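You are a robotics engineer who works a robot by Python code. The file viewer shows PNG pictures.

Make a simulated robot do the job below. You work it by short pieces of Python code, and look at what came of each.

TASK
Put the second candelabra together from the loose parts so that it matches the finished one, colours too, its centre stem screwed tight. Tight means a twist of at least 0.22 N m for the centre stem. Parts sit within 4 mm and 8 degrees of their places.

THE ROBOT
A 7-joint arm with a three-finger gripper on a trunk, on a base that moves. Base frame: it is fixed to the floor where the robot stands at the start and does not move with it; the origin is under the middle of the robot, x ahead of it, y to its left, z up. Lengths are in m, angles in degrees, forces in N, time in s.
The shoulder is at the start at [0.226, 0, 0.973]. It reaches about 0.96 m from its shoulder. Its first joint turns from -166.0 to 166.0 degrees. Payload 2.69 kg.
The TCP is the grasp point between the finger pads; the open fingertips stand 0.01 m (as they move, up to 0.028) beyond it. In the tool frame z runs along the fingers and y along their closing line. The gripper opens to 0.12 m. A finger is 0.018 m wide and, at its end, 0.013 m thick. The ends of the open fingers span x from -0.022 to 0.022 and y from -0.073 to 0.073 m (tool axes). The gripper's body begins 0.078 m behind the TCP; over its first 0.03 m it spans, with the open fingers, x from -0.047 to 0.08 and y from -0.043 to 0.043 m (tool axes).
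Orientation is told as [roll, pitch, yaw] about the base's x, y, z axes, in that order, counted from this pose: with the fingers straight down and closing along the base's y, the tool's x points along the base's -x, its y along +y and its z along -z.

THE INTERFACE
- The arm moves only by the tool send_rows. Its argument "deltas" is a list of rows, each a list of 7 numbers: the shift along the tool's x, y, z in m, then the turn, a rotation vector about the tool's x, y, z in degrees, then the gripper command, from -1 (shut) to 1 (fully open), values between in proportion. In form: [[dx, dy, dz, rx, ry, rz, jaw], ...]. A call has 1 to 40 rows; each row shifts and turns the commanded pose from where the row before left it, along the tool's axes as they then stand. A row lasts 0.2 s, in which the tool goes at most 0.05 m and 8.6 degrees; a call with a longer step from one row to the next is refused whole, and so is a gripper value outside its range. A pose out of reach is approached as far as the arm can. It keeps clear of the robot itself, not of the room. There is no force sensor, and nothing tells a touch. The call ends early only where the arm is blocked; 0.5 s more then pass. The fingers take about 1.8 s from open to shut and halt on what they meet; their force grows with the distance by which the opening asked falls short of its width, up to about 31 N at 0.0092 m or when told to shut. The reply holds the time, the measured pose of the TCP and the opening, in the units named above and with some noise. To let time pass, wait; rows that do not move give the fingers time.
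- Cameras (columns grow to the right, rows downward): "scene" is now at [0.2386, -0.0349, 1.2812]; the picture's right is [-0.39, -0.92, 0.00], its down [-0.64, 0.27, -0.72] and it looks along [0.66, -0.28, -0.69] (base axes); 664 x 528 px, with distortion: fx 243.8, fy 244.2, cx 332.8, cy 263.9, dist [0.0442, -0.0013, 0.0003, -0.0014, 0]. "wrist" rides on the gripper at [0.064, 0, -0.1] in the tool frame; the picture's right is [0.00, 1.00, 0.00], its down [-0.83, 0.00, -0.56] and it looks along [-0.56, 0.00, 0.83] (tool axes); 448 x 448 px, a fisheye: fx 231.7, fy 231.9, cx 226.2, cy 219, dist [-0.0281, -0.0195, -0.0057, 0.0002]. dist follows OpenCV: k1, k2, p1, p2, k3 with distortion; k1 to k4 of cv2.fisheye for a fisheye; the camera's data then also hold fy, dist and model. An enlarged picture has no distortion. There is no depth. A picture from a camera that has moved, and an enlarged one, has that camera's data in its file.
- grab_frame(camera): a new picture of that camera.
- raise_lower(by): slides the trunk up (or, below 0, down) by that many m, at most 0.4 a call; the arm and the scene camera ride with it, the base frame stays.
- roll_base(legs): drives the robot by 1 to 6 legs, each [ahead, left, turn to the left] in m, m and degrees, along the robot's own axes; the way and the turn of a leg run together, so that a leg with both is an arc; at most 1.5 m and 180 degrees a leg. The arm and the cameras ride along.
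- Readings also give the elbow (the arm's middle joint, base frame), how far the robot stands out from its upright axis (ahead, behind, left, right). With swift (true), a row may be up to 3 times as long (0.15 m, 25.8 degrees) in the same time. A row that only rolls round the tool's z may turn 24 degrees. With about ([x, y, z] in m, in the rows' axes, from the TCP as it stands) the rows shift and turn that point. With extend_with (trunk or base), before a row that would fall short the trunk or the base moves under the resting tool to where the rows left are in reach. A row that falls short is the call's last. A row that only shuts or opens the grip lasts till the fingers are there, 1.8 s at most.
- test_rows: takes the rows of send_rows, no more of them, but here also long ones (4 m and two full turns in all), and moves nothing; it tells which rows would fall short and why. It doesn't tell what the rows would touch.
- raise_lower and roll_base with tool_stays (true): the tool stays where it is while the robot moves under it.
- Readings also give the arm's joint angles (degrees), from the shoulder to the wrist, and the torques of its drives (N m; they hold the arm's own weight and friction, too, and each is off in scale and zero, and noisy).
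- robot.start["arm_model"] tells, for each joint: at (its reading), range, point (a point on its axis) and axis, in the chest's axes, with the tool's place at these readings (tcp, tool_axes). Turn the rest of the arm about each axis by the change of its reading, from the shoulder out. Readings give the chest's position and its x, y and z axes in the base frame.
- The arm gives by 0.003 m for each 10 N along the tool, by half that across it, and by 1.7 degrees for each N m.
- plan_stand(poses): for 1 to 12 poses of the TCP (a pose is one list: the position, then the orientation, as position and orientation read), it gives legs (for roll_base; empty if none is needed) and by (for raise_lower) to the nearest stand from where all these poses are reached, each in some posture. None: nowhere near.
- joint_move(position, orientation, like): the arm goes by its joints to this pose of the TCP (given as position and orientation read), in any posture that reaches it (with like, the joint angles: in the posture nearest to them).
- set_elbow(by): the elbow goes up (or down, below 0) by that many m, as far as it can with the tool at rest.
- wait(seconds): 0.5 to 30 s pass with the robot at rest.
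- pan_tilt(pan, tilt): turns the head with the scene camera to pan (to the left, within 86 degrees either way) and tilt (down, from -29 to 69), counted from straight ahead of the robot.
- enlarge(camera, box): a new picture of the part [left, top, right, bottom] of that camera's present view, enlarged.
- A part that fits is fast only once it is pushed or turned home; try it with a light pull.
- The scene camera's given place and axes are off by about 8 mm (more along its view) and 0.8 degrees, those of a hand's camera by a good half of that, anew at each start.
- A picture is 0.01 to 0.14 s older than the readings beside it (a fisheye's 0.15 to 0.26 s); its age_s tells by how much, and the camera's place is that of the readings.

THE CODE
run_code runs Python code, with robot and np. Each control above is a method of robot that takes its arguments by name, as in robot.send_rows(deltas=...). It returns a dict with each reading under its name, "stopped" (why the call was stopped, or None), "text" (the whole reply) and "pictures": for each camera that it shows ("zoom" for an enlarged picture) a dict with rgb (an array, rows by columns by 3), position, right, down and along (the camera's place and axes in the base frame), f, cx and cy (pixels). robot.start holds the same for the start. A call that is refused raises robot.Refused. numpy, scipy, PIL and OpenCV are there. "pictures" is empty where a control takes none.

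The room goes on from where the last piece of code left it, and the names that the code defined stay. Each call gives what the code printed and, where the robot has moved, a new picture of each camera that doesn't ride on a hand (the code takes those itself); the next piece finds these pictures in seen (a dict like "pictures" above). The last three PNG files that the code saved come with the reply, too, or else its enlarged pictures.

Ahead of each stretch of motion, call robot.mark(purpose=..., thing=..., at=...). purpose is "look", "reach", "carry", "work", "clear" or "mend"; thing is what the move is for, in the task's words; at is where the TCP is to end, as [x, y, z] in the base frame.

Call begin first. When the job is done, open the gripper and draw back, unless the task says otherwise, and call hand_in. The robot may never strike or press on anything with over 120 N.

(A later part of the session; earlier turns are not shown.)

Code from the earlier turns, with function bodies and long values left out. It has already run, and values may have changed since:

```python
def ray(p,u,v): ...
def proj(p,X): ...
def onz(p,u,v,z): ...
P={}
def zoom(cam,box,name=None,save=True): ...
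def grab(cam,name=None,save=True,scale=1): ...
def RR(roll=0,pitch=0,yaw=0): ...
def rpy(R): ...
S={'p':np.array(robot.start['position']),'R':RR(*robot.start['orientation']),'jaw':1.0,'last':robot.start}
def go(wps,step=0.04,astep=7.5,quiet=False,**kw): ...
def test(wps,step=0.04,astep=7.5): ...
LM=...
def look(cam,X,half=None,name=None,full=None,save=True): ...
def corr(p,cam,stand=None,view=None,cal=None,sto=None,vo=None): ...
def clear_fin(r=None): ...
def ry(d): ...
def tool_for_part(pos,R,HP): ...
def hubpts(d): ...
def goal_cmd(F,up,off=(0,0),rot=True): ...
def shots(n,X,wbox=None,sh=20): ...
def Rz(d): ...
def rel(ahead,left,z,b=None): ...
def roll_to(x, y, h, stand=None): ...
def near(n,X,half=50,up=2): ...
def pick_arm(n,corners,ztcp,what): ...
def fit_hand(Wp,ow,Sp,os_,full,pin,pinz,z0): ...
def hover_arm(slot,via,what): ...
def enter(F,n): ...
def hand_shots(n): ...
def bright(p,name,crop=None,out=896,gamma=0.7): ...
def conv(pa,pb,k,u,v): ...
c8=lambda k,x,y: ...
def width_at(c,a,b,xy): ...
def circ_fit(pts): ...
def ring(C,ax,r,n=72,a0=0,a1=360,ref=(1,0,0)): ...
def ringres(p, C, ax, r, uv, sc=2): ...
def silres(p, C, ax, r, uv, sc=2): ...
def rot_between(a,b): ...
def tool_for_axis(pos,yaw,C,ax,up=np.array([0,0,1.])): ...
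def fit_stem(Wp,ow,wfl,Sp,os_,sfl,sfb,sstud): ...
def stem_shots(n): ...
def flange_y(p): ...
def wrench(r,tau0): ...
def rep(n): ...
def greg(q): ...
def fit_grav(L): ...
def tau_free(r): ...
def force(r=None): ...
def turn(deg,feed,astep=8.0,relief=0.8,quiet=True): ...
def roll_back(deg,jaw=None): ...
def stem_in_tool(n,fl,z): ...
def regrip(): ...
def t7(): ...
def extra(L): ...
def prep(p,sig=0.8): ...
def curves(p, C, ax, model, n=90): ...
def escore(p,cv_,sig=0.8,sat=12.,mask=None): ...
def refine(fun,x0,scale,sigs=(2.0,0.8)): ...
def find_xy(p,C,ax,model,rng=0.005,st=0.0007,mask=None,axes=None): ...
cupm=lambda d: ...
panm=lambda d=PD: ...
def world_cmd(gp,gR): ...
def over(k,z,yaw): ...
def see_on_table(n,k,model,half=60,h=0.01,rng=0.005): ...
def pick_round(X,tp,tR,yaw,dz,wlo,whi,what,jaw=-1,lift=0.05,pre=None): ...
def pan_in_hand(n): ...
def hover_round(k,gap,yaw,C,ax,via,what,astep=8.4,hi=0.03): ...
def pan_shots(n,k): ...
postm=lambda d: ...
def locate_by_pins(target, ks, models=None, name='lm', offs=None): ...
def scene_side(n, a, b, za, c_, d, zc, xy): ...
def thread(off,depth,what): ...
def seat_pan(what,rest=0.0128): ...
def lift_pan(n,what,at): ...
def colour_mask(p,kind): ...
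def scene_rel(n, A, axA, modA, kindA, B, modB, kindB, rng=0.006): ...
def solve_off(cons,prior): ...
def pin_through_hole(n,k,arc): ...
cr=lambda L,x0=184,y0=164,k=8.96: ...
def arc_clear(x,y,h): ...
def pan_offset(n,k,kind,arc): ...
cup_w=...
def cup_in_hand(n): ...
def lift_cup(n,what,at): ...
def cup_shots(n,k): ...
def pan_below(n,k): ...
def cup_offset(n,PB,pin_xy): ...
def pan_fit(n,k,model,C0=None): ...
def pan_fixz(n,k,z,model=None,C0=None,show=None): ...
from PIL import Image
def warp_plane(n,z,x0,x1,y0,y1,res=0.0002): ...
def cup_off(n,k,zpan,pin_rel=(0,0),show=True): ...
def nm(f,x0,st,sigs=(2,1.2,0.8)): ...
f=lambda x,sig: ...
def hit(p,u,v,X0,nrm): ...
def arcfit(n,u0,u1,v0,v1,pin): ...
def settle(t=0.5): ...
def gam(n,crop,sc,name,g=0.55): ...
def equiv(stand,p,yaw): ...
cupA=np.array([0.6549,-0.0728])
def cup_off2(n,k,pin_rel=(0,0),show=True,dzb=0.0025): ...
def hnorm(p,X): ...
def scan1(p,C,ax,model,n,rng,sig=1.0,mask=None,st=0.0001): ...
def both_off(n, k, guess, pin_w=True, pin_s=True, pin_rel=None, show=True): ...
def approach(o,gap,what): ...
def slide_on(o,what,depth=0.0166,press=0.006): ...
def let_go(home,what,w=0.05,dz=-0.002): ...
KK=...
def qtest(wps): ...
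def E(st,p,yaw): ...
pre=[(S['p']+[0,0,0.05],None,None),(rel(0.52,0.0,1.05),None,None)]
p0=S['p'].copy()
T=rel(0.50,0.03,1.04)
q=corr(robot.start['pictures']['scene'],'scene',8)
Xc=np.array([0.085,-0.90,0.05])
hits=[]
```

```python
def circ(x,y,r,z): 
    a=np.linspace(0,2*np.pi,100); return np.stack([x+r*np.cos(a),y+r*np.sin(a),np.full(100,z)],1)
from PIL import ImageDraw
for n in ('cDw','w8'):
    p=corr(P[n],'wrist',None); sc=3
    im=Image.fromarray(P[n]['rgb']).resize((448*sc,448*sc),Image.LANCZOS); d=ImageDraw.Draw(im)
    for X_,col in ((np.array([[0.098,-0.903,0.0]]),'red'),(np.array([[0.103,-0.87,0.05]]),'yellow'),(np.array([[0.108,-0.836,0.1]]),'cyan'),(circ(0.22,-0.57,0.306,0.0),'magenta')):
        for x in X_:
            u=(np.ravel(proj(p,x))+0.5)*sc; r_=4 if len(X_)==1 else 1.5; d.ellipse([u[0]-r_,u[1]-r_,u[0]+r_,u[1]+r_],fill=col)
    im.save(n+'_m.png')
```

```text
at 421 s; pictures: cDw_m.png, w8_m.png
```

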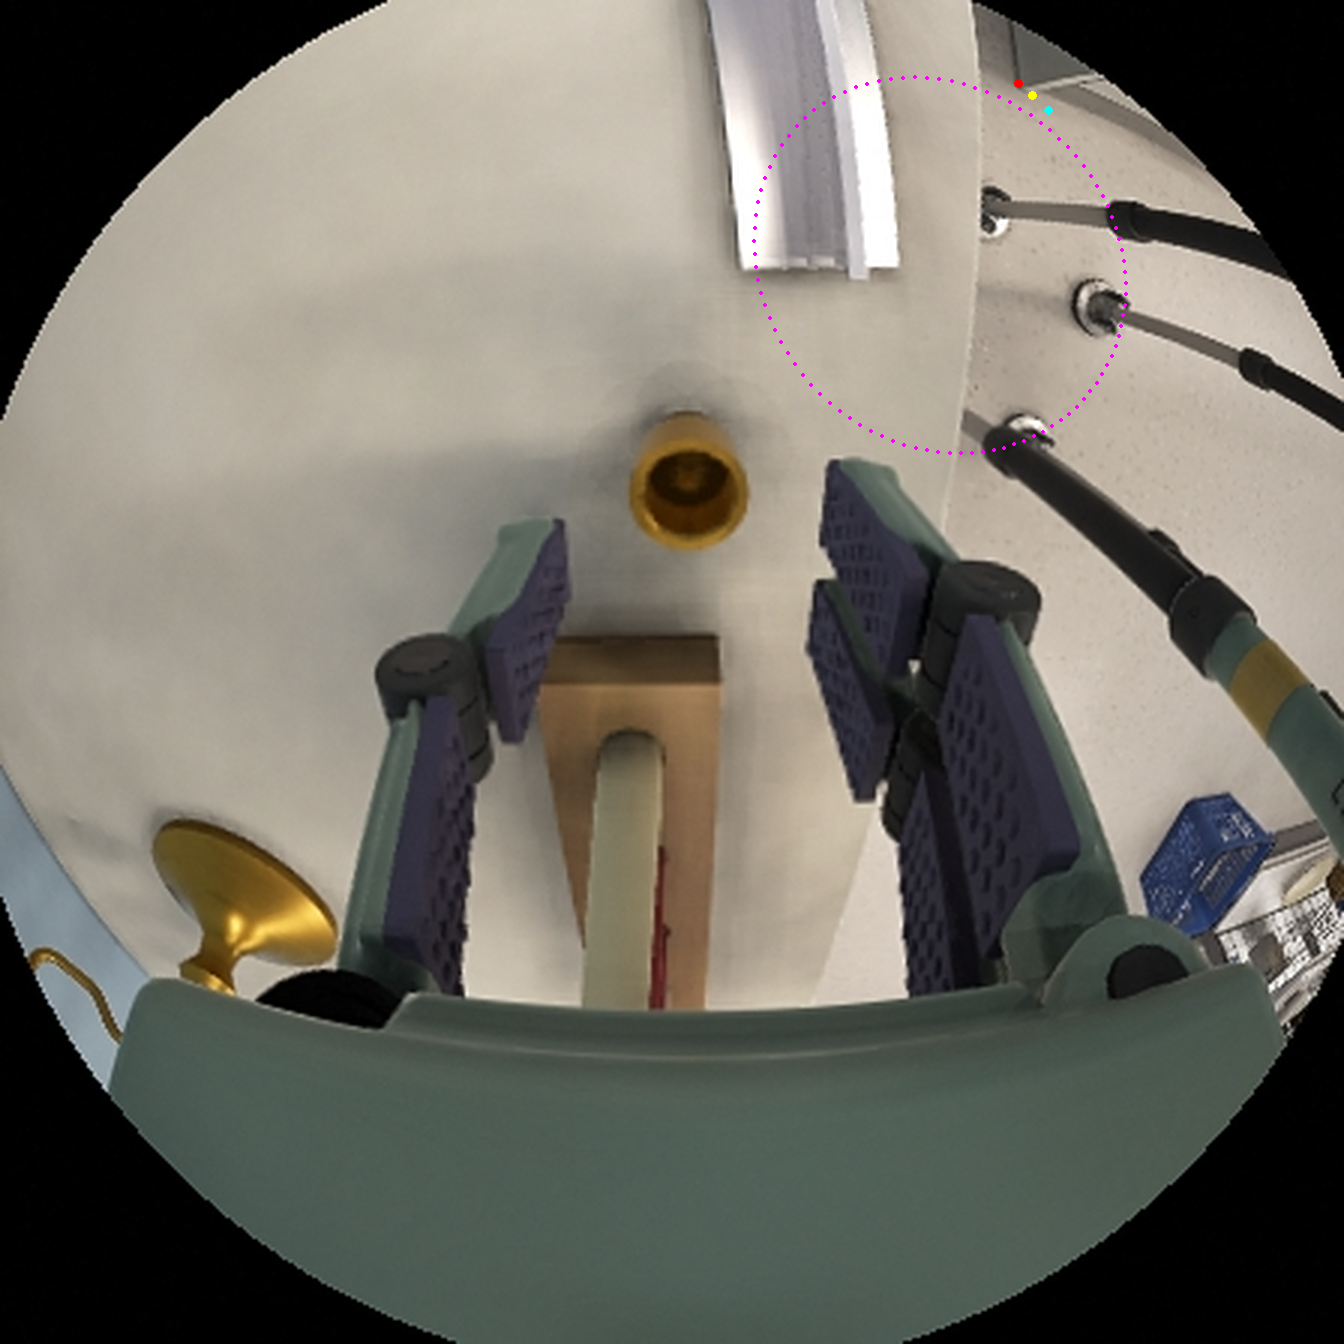

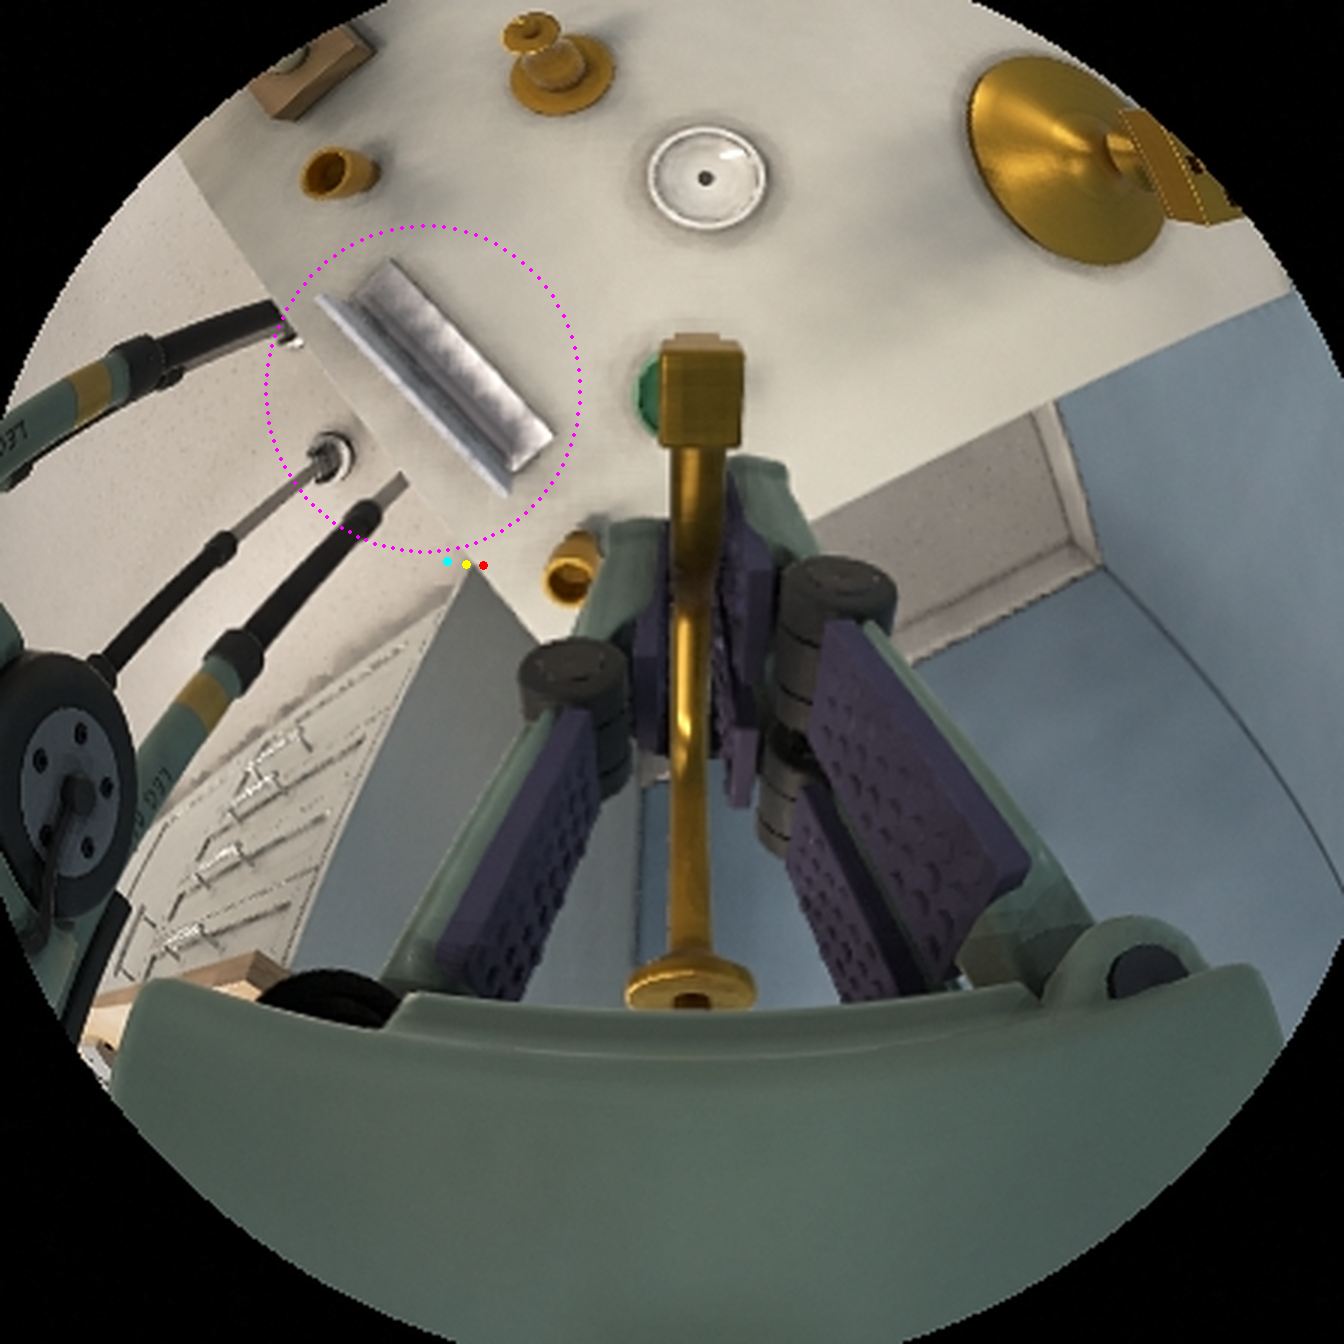

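```python
p=corr(P['cDw'],'wrist',None); p8=corr(P['w8'],'wrist',None)
b=np.array([0.1651,-0.4676]); h=np.radians(-28.4); Rb=np.array([[np.cos(h),-np.sin(h)],[np.sin(h),np.cos(h)]])
feet=[]
for u,v in ((993,210),(1100,307),(1025,437)):
    X_=onz(p,u/3-0.5,v/3-0.5,0.02); f_=Rb.T@(X_[:2]-b); feet.append(f_); print(np.round(X_,3),np.round(f_,3))
print('foot radius',np.linalg.norm(onz(p,1072/3,307/3,0.02)-onz(p,1128/3,307/3,0.02))/2)
print('cab bottom edge',[np.round(onz(p,u/3-0.5,v/3-0.5,z),3) for u,v,z in ((1022,88,0.025),(1075,84,0.0),(1165,140,0.0))])
print('w8 cab',[np.round(onz(p8,u/3-0.5,v/3-0.5,z),3) for u,v,z in ((470,570,0.03),(400,645,0.0),(200,790,0.0))])
for hh in (-5,):
    R2=np.array([[np.cos(np.radians(hh)),-np.sin(np.radians(hh))],[np.sin(np.radians(hh)),np.cos(np.radians(hh))]])
    print([np.round(np.array([0.22,-0.57])+R2@f_,3) for f_ in feet])
# worktop corner: ray in w8
o_,d_=ray(p8,252/3,953/3)
for z in (0.8,0.85,0.9,0.95): print(z,np.round(o_+d_*(z-o_[2])/d_[2],3))
```

```text
[ 0.177 -0.658  0.02 ] [ 0.101 -0.162]
[-0.018 -0.529  0.02 ] [-0.132 -0.141]
[ 0.112 -0.3    0.02 ] [-0.126  0.122]
foot radius 0.05850047305959513
cab bottom edge [array([ 0.106, -0.887,  0.025]), array([-0.017, -0.941,  0.   ]), array([-0.212, -0.896,  0.   ])]
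w8 cab [array([ 0.088, -0.887,  0.03 ]), array([-0.178, -0.917,  0.   ]), array([-1.152, -0.819,  0.   ])]
[array([ 0.306, -0.74 ]), array([ 0.077, -0.699]), array([ 0.105, -0.437])]
0.8 [-0.079 -0.896  0.8  ]
0.85 [ 0.04  -0.863  0.85 ]
0.9 [ 0.159 -0.83   0.9  ]
0.95 [ 0.278 -0.798  0.95 ]
at 421 s; pictures: none, as the robot has not moved
```

```python
pre=[]
for st in ((0.22,-0.54,-10),(0.225,-0.535,-13),(0.225,-0.53,-16),(0.22,-0.525,-12),(0.23,-0.52,-18)):
    sh=np.array(st[:2])+0.226*np.array([np.cos(np.radians(st[2])),np.sin(np.radians(st[2]))])
    print(st,'shoulder',np.round(sh,3),'cab',round(np.hypot(st[0]-0.1,st[1]+0.887),3),'fin',round(np.hypot(sh[0]-0.86,sh[1]+0.366),3))
    out=[]
    for k in (5,4,3,2,1):
        t=qtest([E(st,[0.74,-0.5,1.05],85),E(st,np.r_[KK[k],0.98],85),E(st,np.r_[KK[k],0.87],85),E(st,np.r_[KK[k],1.05],85)]); out.append(('K',k,t[:130]))
    t=qtest([E(st,[0.74,-0.5,1.05],85),E(st,[0.70,-0.2,1.03],100),E(st,np.r_[cupA,0.98],110),E(st,np.r_[cupA,0.828],110)]); out.append(('A',t[:130]))
    for k,z in (('pF',1.075),('pR',1.12),('pC',1.155),('pL',1.12)):
        t=qtest([E(st,np.r_[LM[k][:2],z],85)]); out.append((k,t[:130]))
    for o in out:
        if 'every row' not in o[-1]: print('   ',o)
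grab('wrist','body',2)
```

```text
(0.22, -0.54, -10) shoulder [ 0.443 -0.579] cab 0.367 fin 0.469
    ('K', 3, "would fall short: row 6, 7, 8, 10 (row 6: the arm would meet the robot's body; short by 0.054 m and 0.0 degrees; another posture o")
    ('K', 2, "would fall short: row 6, 7, 8, 9, 10, 11 (row 6: the arm would meet the robot's body; short by 0.02 m and 0.0 degrees; another pos")
    ('K', 1, "would fall short: row 6, 7, 8, 9, 10, 11 (row 6: the arm would meet the robot's body; short by 0.026 m and 0.0 degrees; another po")
(0.225, -0.535, -13) shoulder [ 0.445 -0.586] cab 0.374 fin 0.469
    ('K', 4, "would fall short: row 5, 6, 7, 8, 9, 10 (row 5: the arm would meet the robot's body; short by 0.005 m and 0.0 degrees; another pos")
    ('K', 3, "would fall short: row 5, 6, 7, 8, 9, 10 (row 5: the arm would meet the robot's body; short by 0.035 m and 0.0 degrees; another pos")
    ('K', 2, "would fall short: row 6, 7, 8, 9, 10, 11 (row 6: the arm would meet the robot's body; short by 0.065 m and 0.0 degrees; another po")
    ('K', 1, "would fall short: row 5, 6, 7, 8, 9, 10, 11 (row 5: the arm would meet the robot's body; short by 0.017 m and 0.0 degrees; another")
    ('A', "would fall short: row 7, 8, 9, 10 (row 7: the arm would meet the robot's body; short by 0.07 m and 4.0 degrees; another posture of")
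(0.225, -0.53, -16) shoulder [ 0.442 -0.592] cab 0.378 fin 0.475
    ('K', 5, "would fall short: row 6 (row 6: the arm would meet the robot's body; short by 0.025 m and 0.0 degrees; another posture of the arm ")
    ('K', 4, "would fall short: row 5, 6, 7, 8, 9, 10 (row 5: the arm would meet the robot's body; short by 0.025 m and 0.0 degrees; another pos")
    ('K', 3, "would fall short: row 5, 6, 7, 8, 9, 10 (row 5: the arm would meet the robot's body; short by 0.059 m and 0.0 degrees; another pos")
    ('K', 2, "would fall short: row 5, 6, 7, 8, 9, 10, 11 (row 5: the arm would meet the robot's body; short by 0.028 m and 0.0 degrees; another")
    ('K', 1, "would fall short: row 5, 6, 7, 8, 9, 10, 11 (row 5: the arm would meet the robot's body; short by 0.056 m and 0.0 degrees; another")
    ('A', "would fall short: row 5, 6, 7, 8, 9, 10 (row 5: the arm would meet the robot's body; short by 0.015 m and 1.0 degrees; another pos")
(0.22, -0.525, -12) shoulder [ 0.441 -0.572] cab 0.381 fin 0.467
    ('K', 3, "would fall short: row 5, 6, 7, 8, 9, 10 (row 5: the arm would meet the robot's body; short by 0.012 m and 0.0 degrees; another pos")
    ('K', 2, "would fall short: row 6, 7, 8, 9, 10, 11 (row 6: the arm would meet the robot's body; short by 0.039 m and 0.0 degrees; another po")
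    ('K', 1, "would fall short: row 6, 7, 8, 9, 10, 11 (row 6: the arm would meet the robot's body; short by 0.067 m and 0.0 degrees; another po")
    ('A', "would fall short: row 7, 8, 9, 10 (row 7: the arm would meet the robot's body; short by 0.03 m and 2.0 degrees; another posture of")
(0.23, -0.52, -18) shoulder [ 0.445 -0.59 ] cab 0.389 fin 0.472
    ('K', 5, "would fall short: row 4, 5, 6, 7, 8, 9 (row 4: the arm would meet the robot's body; short by 0.004 m and 0.0 degrees; another post")
    ('K', 4, "would fall short: row 5, 6, 7, 8, 9, 10 (row 5: the arm would meet the robot's body; short by 0.039 m and 0.0 degrees; another pos")
    ('K', 3, "would fall short: row 4, 5, 6, 7, 8, 9, 10 (row 4: the arm would meet the robot's body; short by 0.008 m and 0.0 degrees; another ")
    ('K', 2, "would fall short: row 5, 6, 7, 8, 9, 10, 11 (row 5: the arm would meet the robot's body; short by 0.05 m and 0.0 degrees; another ")
    ('K', 1, "would fall short: row 4, 5, 6, 7, 8, 9, 10, 11 (row 4: the arm would meet the robot's body; short by 0.006 m and 0.0 degrees; anot")
    ('A', "would fall short: row 5, 6, 7, 8, 9, 10 (row 5: the arm would meet the robot's body; short by 0.055 m and 3.0 degrees; another pos")
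at 421 s; pictures: scene, body.png
```

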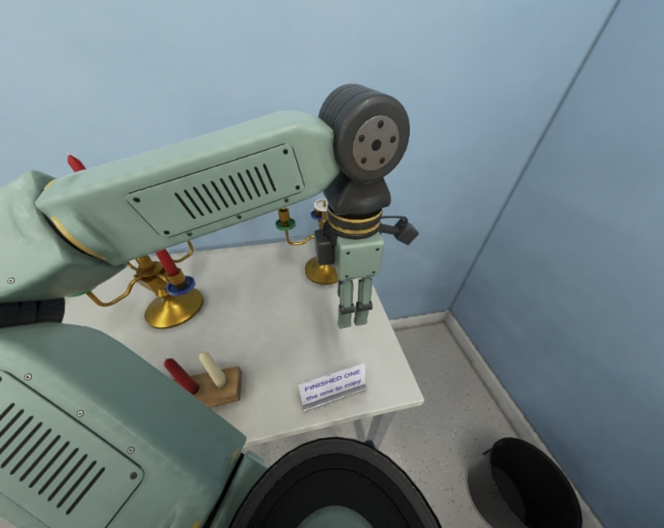

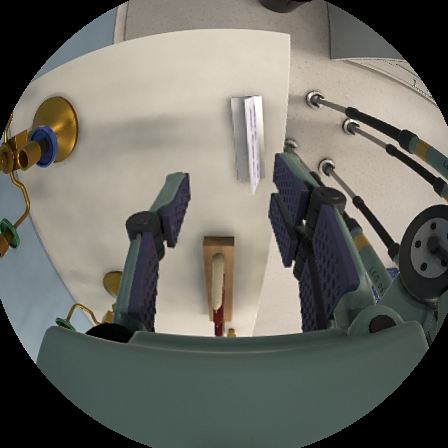

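```python
print(arc_clear(0.218,-0.558,-4))
robot.mark(purpose='reach',thing='fifth candle cup',at=list(map(float,np.r_[LM['cupA'][:2],0.828])))
roll_to(0.218,-0.558,-4)
print(S['p'],rpy(S['R']),clear_fin())
wp=[(np.array([0.72,-0.42,1.04]),RR(0,0,112),None),(np.array([0.70,-0.2,1.02]),RR(0,0,125),None),(np.r_[LM['cupA'][:2]+[0.004,-0.01],0.98],RR(0,0,135),None),(np.r_[LM['cupA'][:2],0.885],RR(0,0,135),None)]
t=test(wp+[(np.r_[LM['cupA'][:2],0.828],RR(0,0,135),None)])
```

```text
[0.279 0.236 0.244 0.243]
t 422.6 pos [0.7163, -0.5535, 1.0416] ori [0.0, 0.1, 110.3] w 0.0496 stopped None
   q [-81.6, 111.0, 51.3, 129.7, 48.3, 102.7, 6.1] tau [-0.23, 9.54, -6.33, -3.74, 0.27, 0.02, 0.11] base [0.2225, -0.5568, -3.4] chest z 1.0241
[ 0.7163 -0.5535  1.0416] [  0.    0.1 110.3] ([np.float64(0.333), np.float64(0.269), np.float64(0.237)], array([ 0.538, -0.255,  1.174]))
19 every row is in reach
at 423 s; pictures: scene
```

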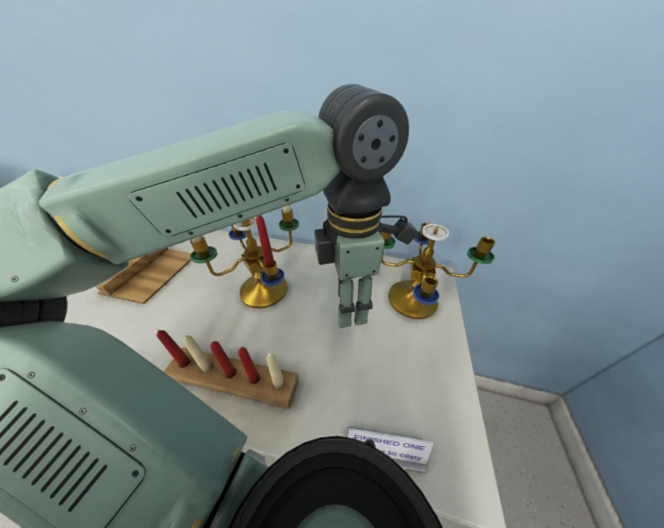

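```python
zoom('scene',(150,315,230,379),'rack2a',save=True); zoom('scene',(205,330,295,402),'rack2b',save=True)
zoom('scene',(375,212,505,316),'new3',save=False)
wp=[(np.array([0.705,-0.42,1.035]),RR(0,0,112),None),(np.array([0.68,-0.2,1.01]),RR(0,0,125),None),(np.r_[LM['cupA'][:2]+[0.004,-0.012],0.97],RR(0,0,135),None),(np.r_[LM['cupA'][:2],0.885],RR(0,0,135),None)]
t=test(wp+[(np.r_[LM['cupA'][:2],0.828],RR(0,0,135),None)])
if 'every row' in (t['text'] if isinstance(t,dict) else t):
    go(wp); settle(); print(clear_fin())
    C,X,tp,tR=see_on_table('cA','cupA',cup_w,half=50,h=0.025,rng=0.008)
```

```text
19 every row is in reach
t 426.4 pos [0.655, -0.0673, 0.884] ori [-0.1, 0.0, 134.8] w 0.0496 stopped None
   q [-117.1, 98.8, 84.7, 91.6, 80.9, 94.9, 66.7] tau [-0.84, 17.38, -10.45, 0.38, 0.29, 0.0, 0.11] base [0.2227, -0.5571, -3.4] chest z 1.0239
   err mm [ 1.4  5.2 -1. ] deg [ 0.0706 -0.0708 -0.2   ]
([np.float64(0.459), np.float64(0.257), np.float64(0.257)], array([ 0.333, -0.233,  1.083]))
found [ 0.6536 -0.0735  0.78  ] 0.62 free z [ 0.6537 -0.0736  0.7804] 0.63 in tool [  2.3   4.3 103.3]
at 427 s; pictures: scene, rack2a.png, rack2b.png, cA.png
```

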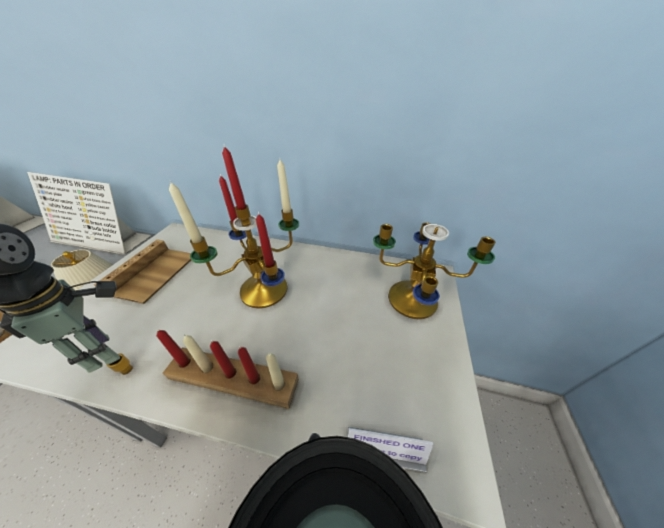

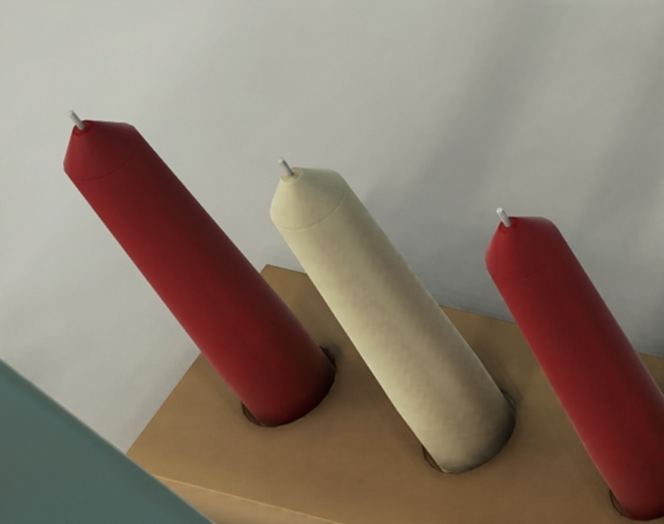

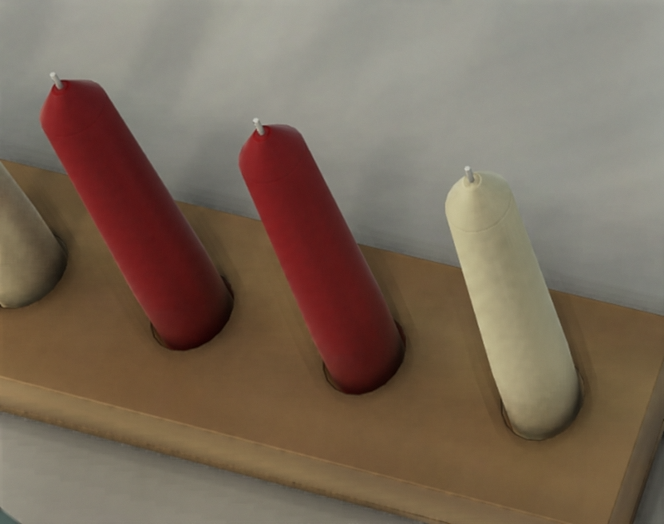

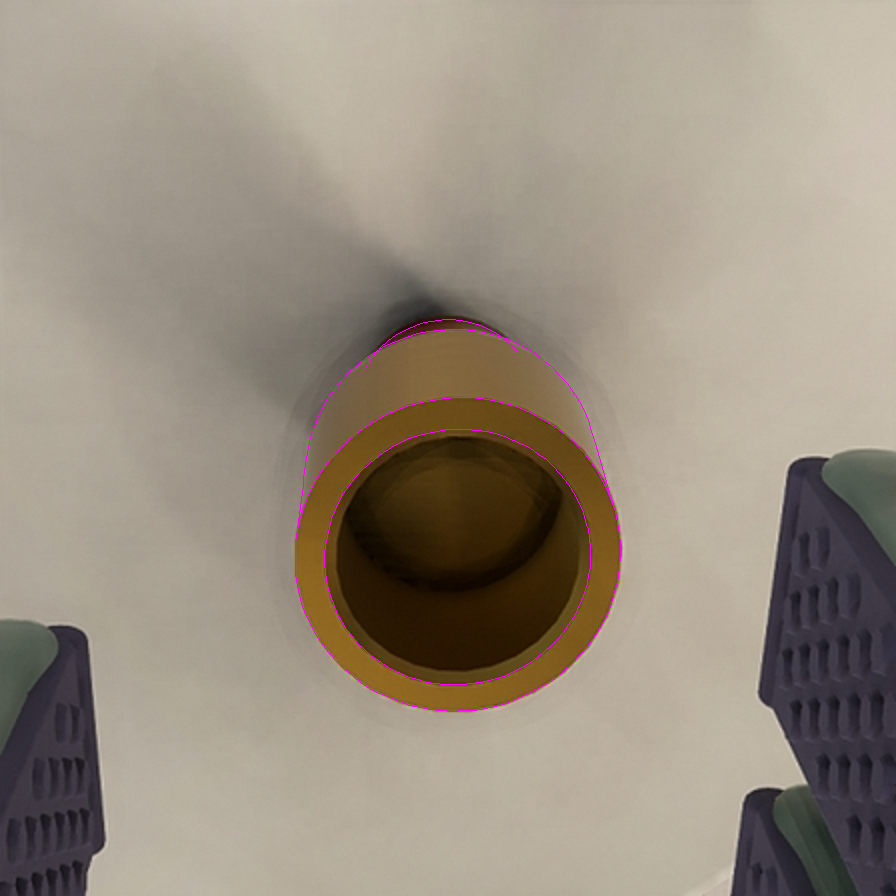

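```python
zoom('scene',(140,135,365,314),'fin4',save=True)
zoom('scene',(365,208,505,319),'new4',save=True)
pick_round(X,tp,tR,135,0.048,0.025,0.032,'fifth candle cup')
w=S['last']['width']; assert 0.025<w<0.032
settle()
CC,CA=cup_in_hand('hA')[:2]
```

```text
t 429.2 pos [0.6535, -0.0766, 0.8289] ori [0.4, 0.2, 134.9] w 0.0287 stopped None
   q [-118.0, 95.1, 88.8, 94.7, 84.5, 91.1, 65.1] tau [0.06, 16.74, -10.15, 1.08, 0.24, 0.01, 0.1] base [0.2227, -0.5571, -3.4] chest z 1.0239
force before/after closing [ 0.1  0.4 -1. ] [ 0.4 -0.1 -0.9]
cup in hand [-1.5875  0.5257 47.6576] [-0.3044  0.3641] 0.61
at 430 s; pictures: scene, fin4.png, new4.png, hA.png
```

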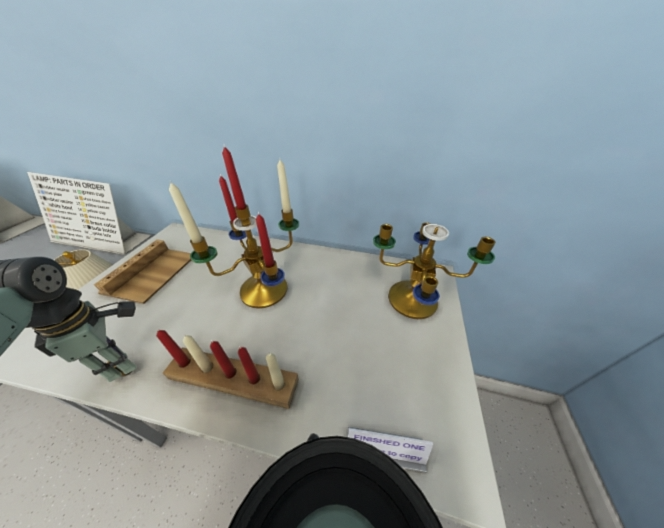

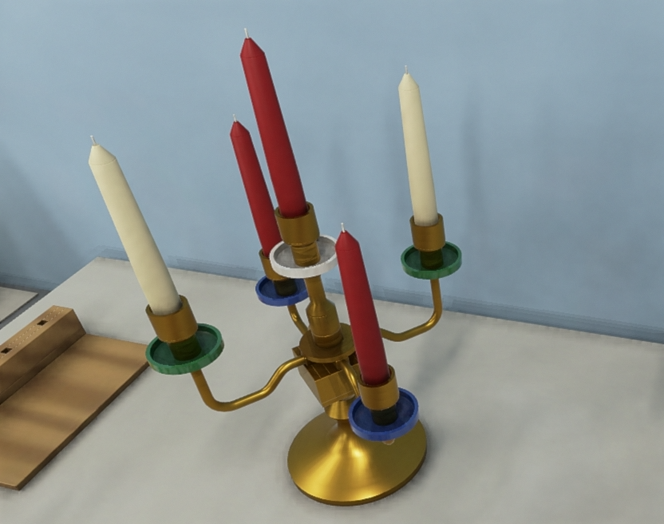

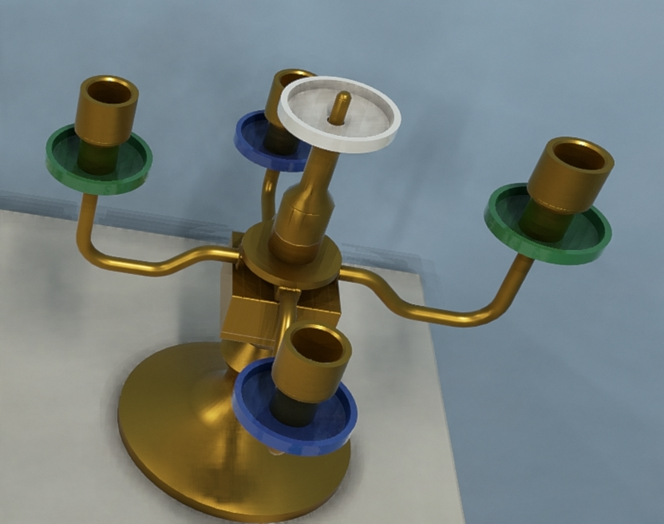

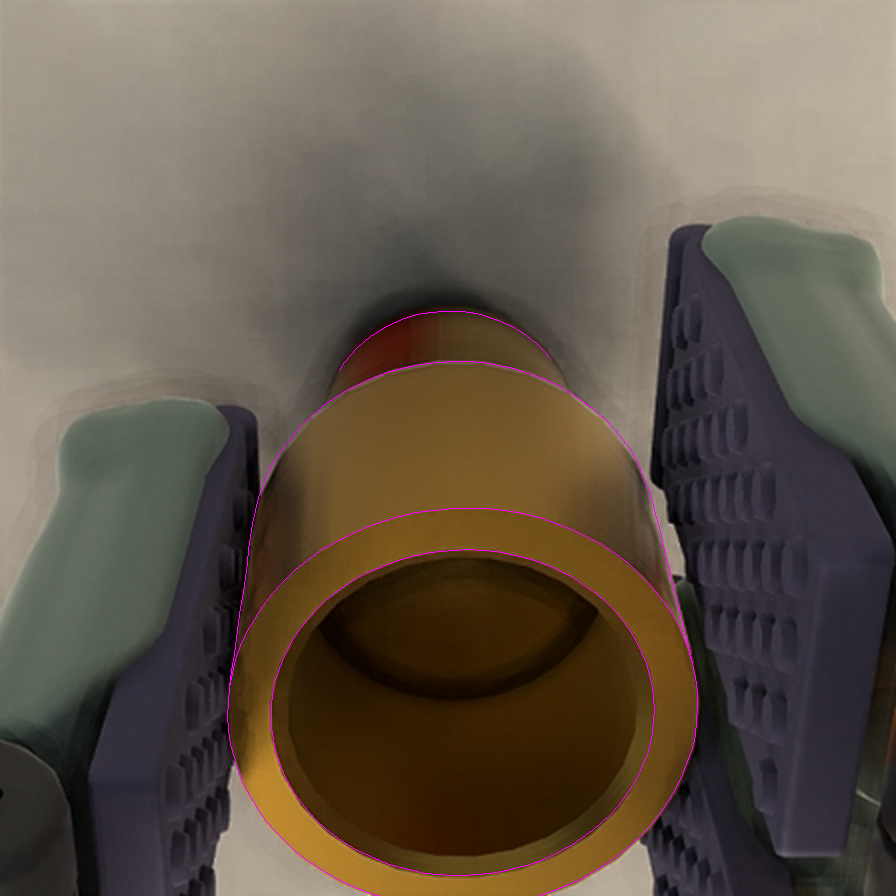

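```python
p0=S['p'].copy()
via=[(p0+[0,0,0.015],None,None,0.008),(p0+[0.0,0,0.08],None,None,0.03),(np.array([0.662,-0.105,1.0]),RR(0,0,133),None),(np.array([0.68,-0.2,1.04]),RR(0,0,125),None),(np.array([0.705,-0.42,1.07]),RR(0,0,108),None),(np.array([0.80,-0.60,1.10]),RR(0,0,92),None)]
hover_round('pC',0.014,85,CC,CA,via,'fifth candle cup to the centre stem',hi=0.012)
settle()
cup_shots('m1','pC')
off=cup_off2('m1','pC')
o2,a_,b_=both_off('m1','pC',off)
```

```text
30 every row is in reach
t 436.1 pos [0.9622, -0.7303, 1.0925] ori [0.3, -0.1, 85.0] w 0.0287 stopped None
   q [-28.0, 118.5, 78.4, 73.3, 64.6, 108.1, 39.4] tau [-0.23, 16.6, -8.87, -1.71, 0.2, -0.03, 0.11] base [0.2227, -0.557, -3.4] chest z 1.0245
   err mm [ 0.4874  0.9263 -0.0725] deg [-0.1123  0.1851  0.2017]
([np.float64(0.193), np.float64(0.193), np.float64(0.365)], array([ 0.744, -0.471,  1.202]))
pan [ 0.9609 -0.7299  1.0071] vs map [-0.3  0.1 -0.9] 0.42
free z - nominal -3.6 cup-tip: scaled [ 0.2   2.1  12.64] fixed [ 0.18  1.54 12.64] tilt [-0.04  0.1 ]
pin-pan wrist 0.0 [ 1.   -0.02] scene 0.1 [-0.31 -0.95] scores [0.55 0.63 0.6  0.69] -> offset [0.19 1.64] z by scene 12.4
at 437 s; pictures: scene, m1.png, m1s.png
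```

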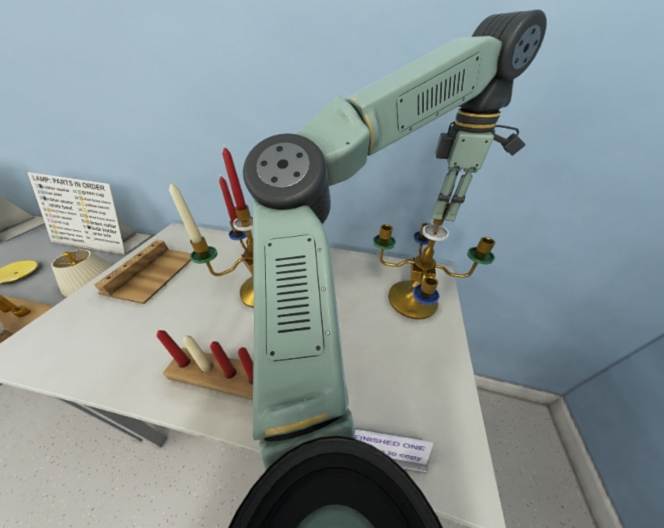

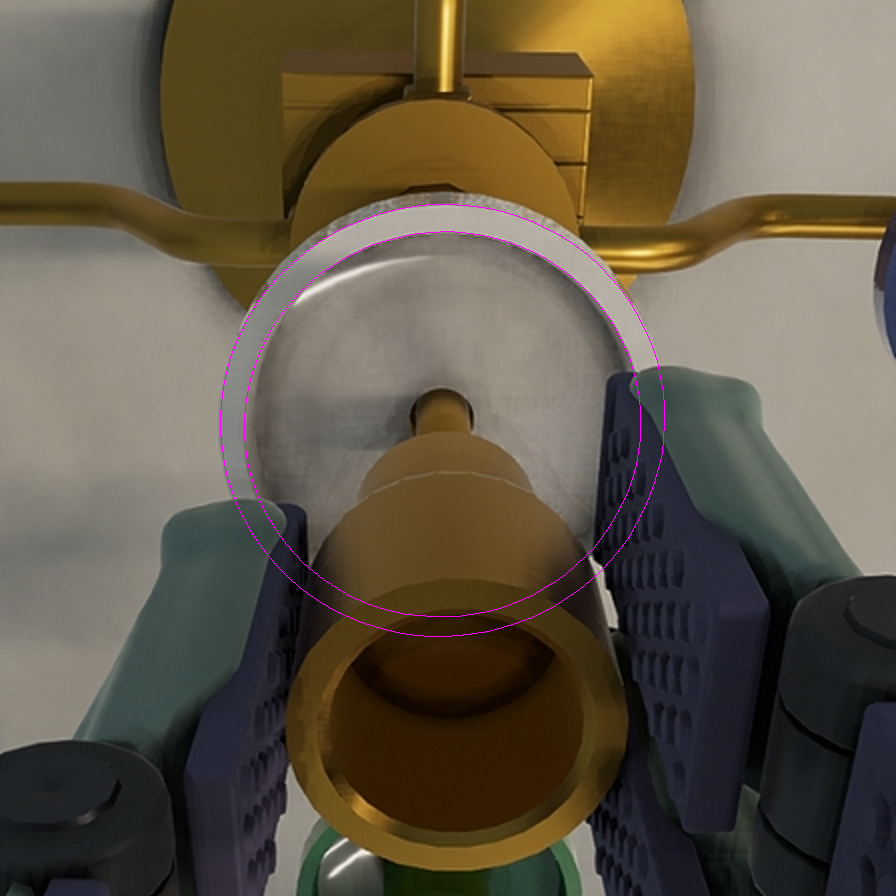

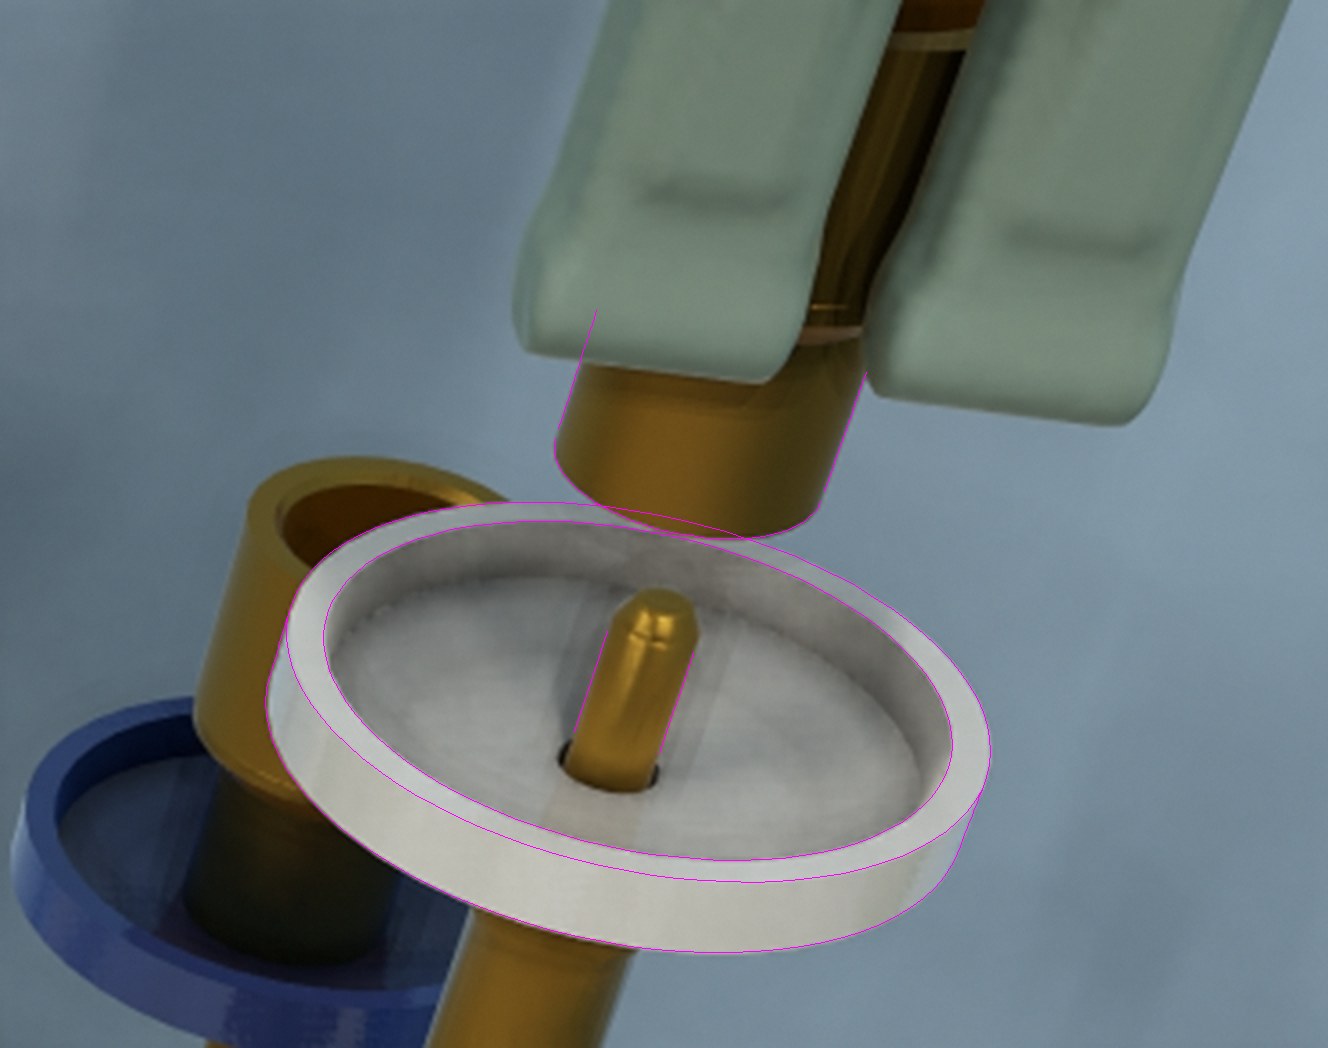

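```python
approach(o2,0.003,'fifth candle cup to the centre stem')
cup_shots('m2','pC')
off=cup_off2('m2','pC',(0,-0.0001))
o2,_,_=both_off('m2','pC',off,pin_w=False,pin_s=True)
```

```text
pan [ 0.9617 -0.7318  1.0107] vs map [ 0.5 -1.8  2.8] 0.38
free z - nominal 0.1 cup-tip: scaled [-0.23  0.13  2.32] fixed [-0.24  0.14  2.32] tilt [-0.14  0.13]
pin-pan wrist 0.0 [ 1.   -0.03] scene 0.1 [-0.31 -0.95] scores [0.   0.6  0.51 0.54] -> offset [-0.23  0.35] z by scene 1.6
at 438 s; pictures: scene, m2.png, m2s.png
```

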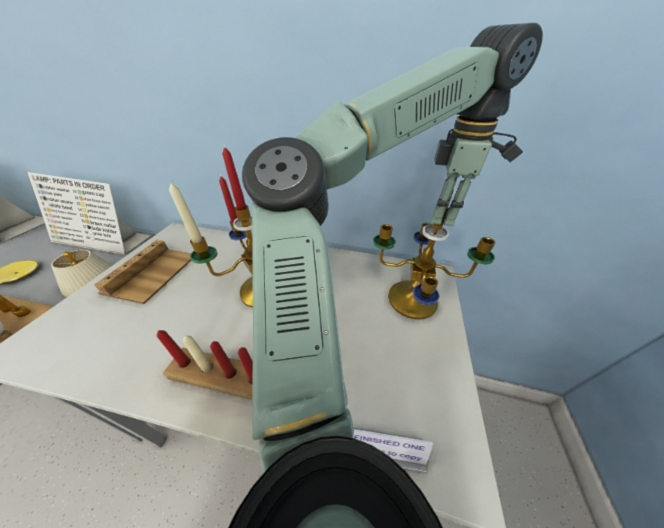

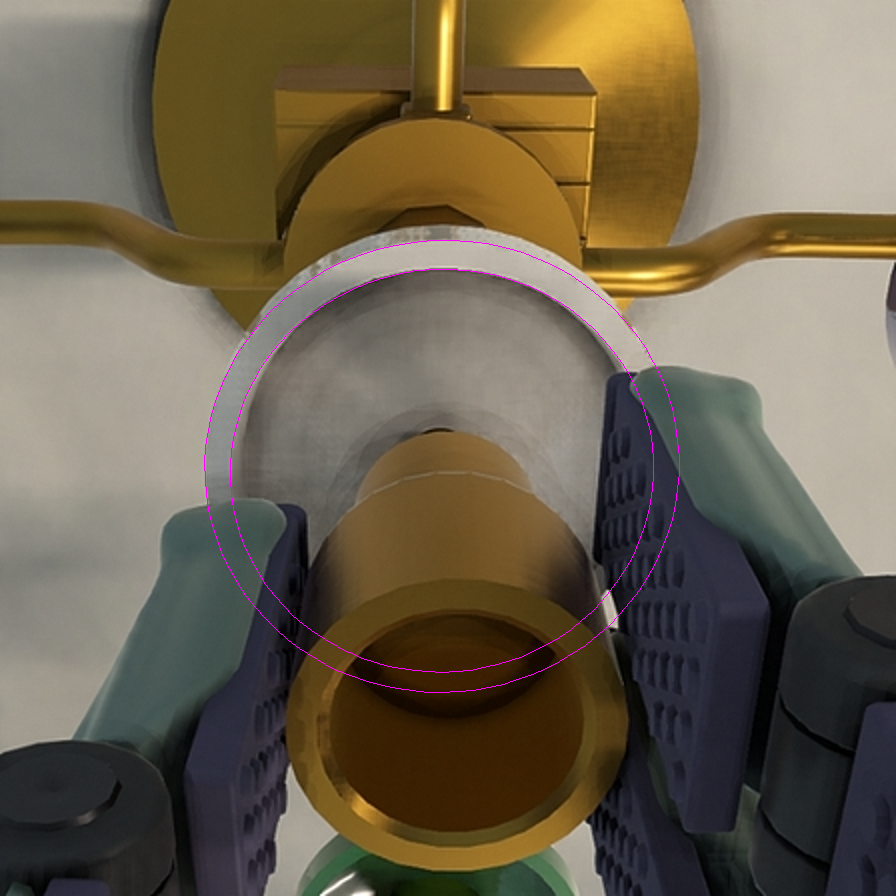

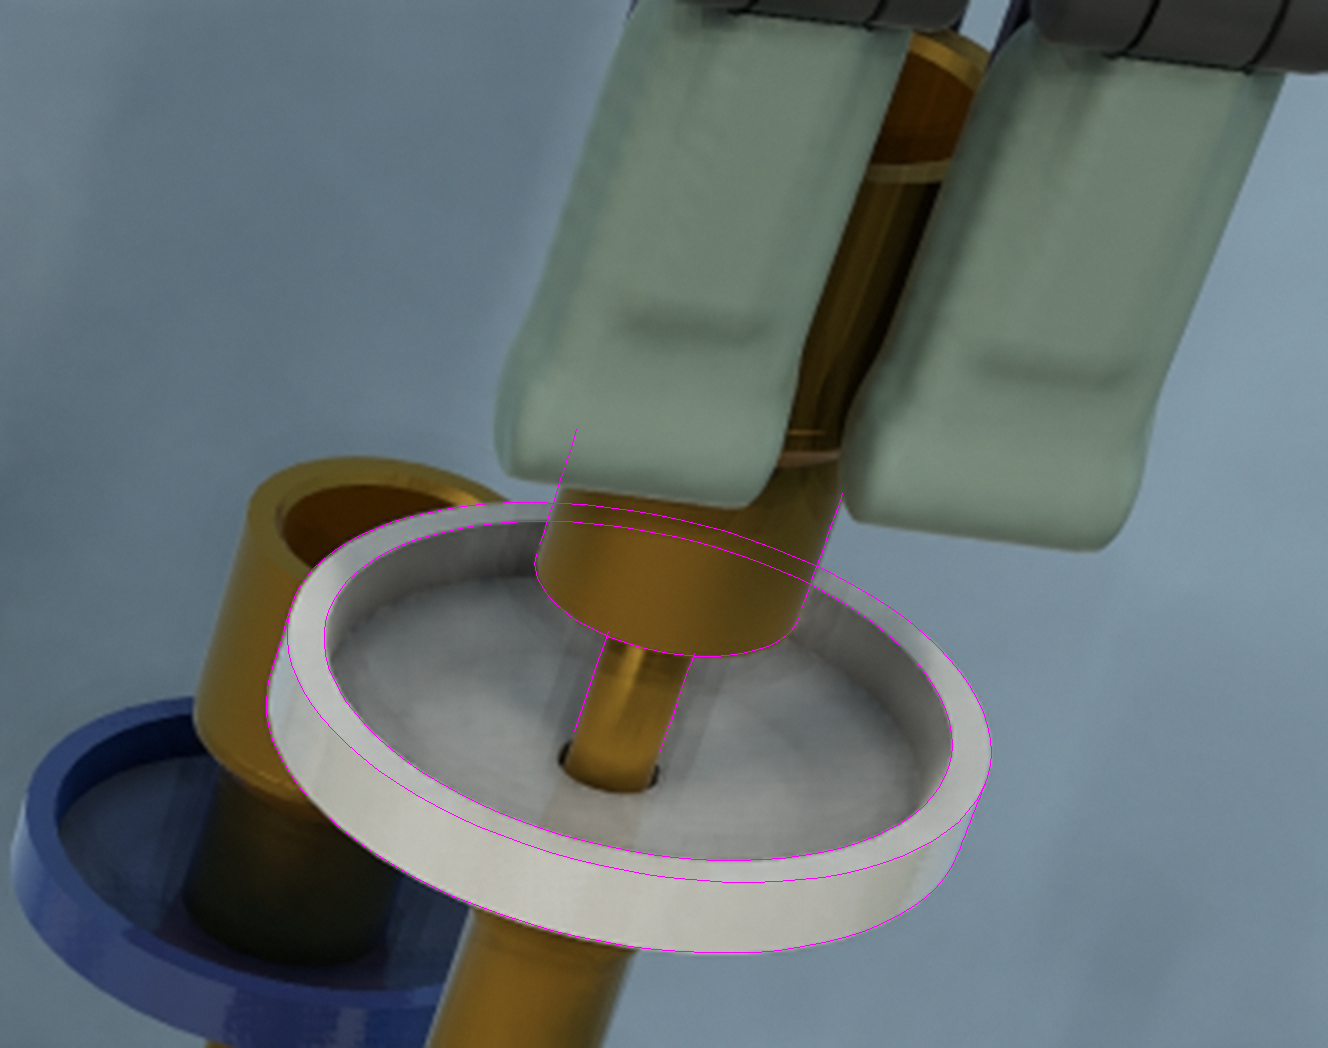

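```python
o2[2]=0.0019
home=slide_on(o2,'fifth candle cup on the centre stem',press=0.014)
if home is not None:
    look('scene',LM['pC'],22,'m3s')
    robot.mark(purpose='work',thing='light pull on the fifth candle cup',at=list(map(float,home+[0,0,0.003])))
    go([(home+[0,0,0.003],None,None,0.008)],quiet=True)
    print('pull',np.round(force(),1),S['last']['position'])
    look('scene',LM['pC'],22,'m4s')
```

```text
9 mm in: force [ 0.2  1.3 -0.2] [0.9607, -0.7321, 1.0715]
pressed: force [ -5.1   0.4 -29. ] [0.9609, -0.7322, 1.0642]
pull [1.2 1.3 0.9] [0.9616, -0.7326, 1.0673]
at 441 s; pictures: scene, m3s.png, m4s.png
```

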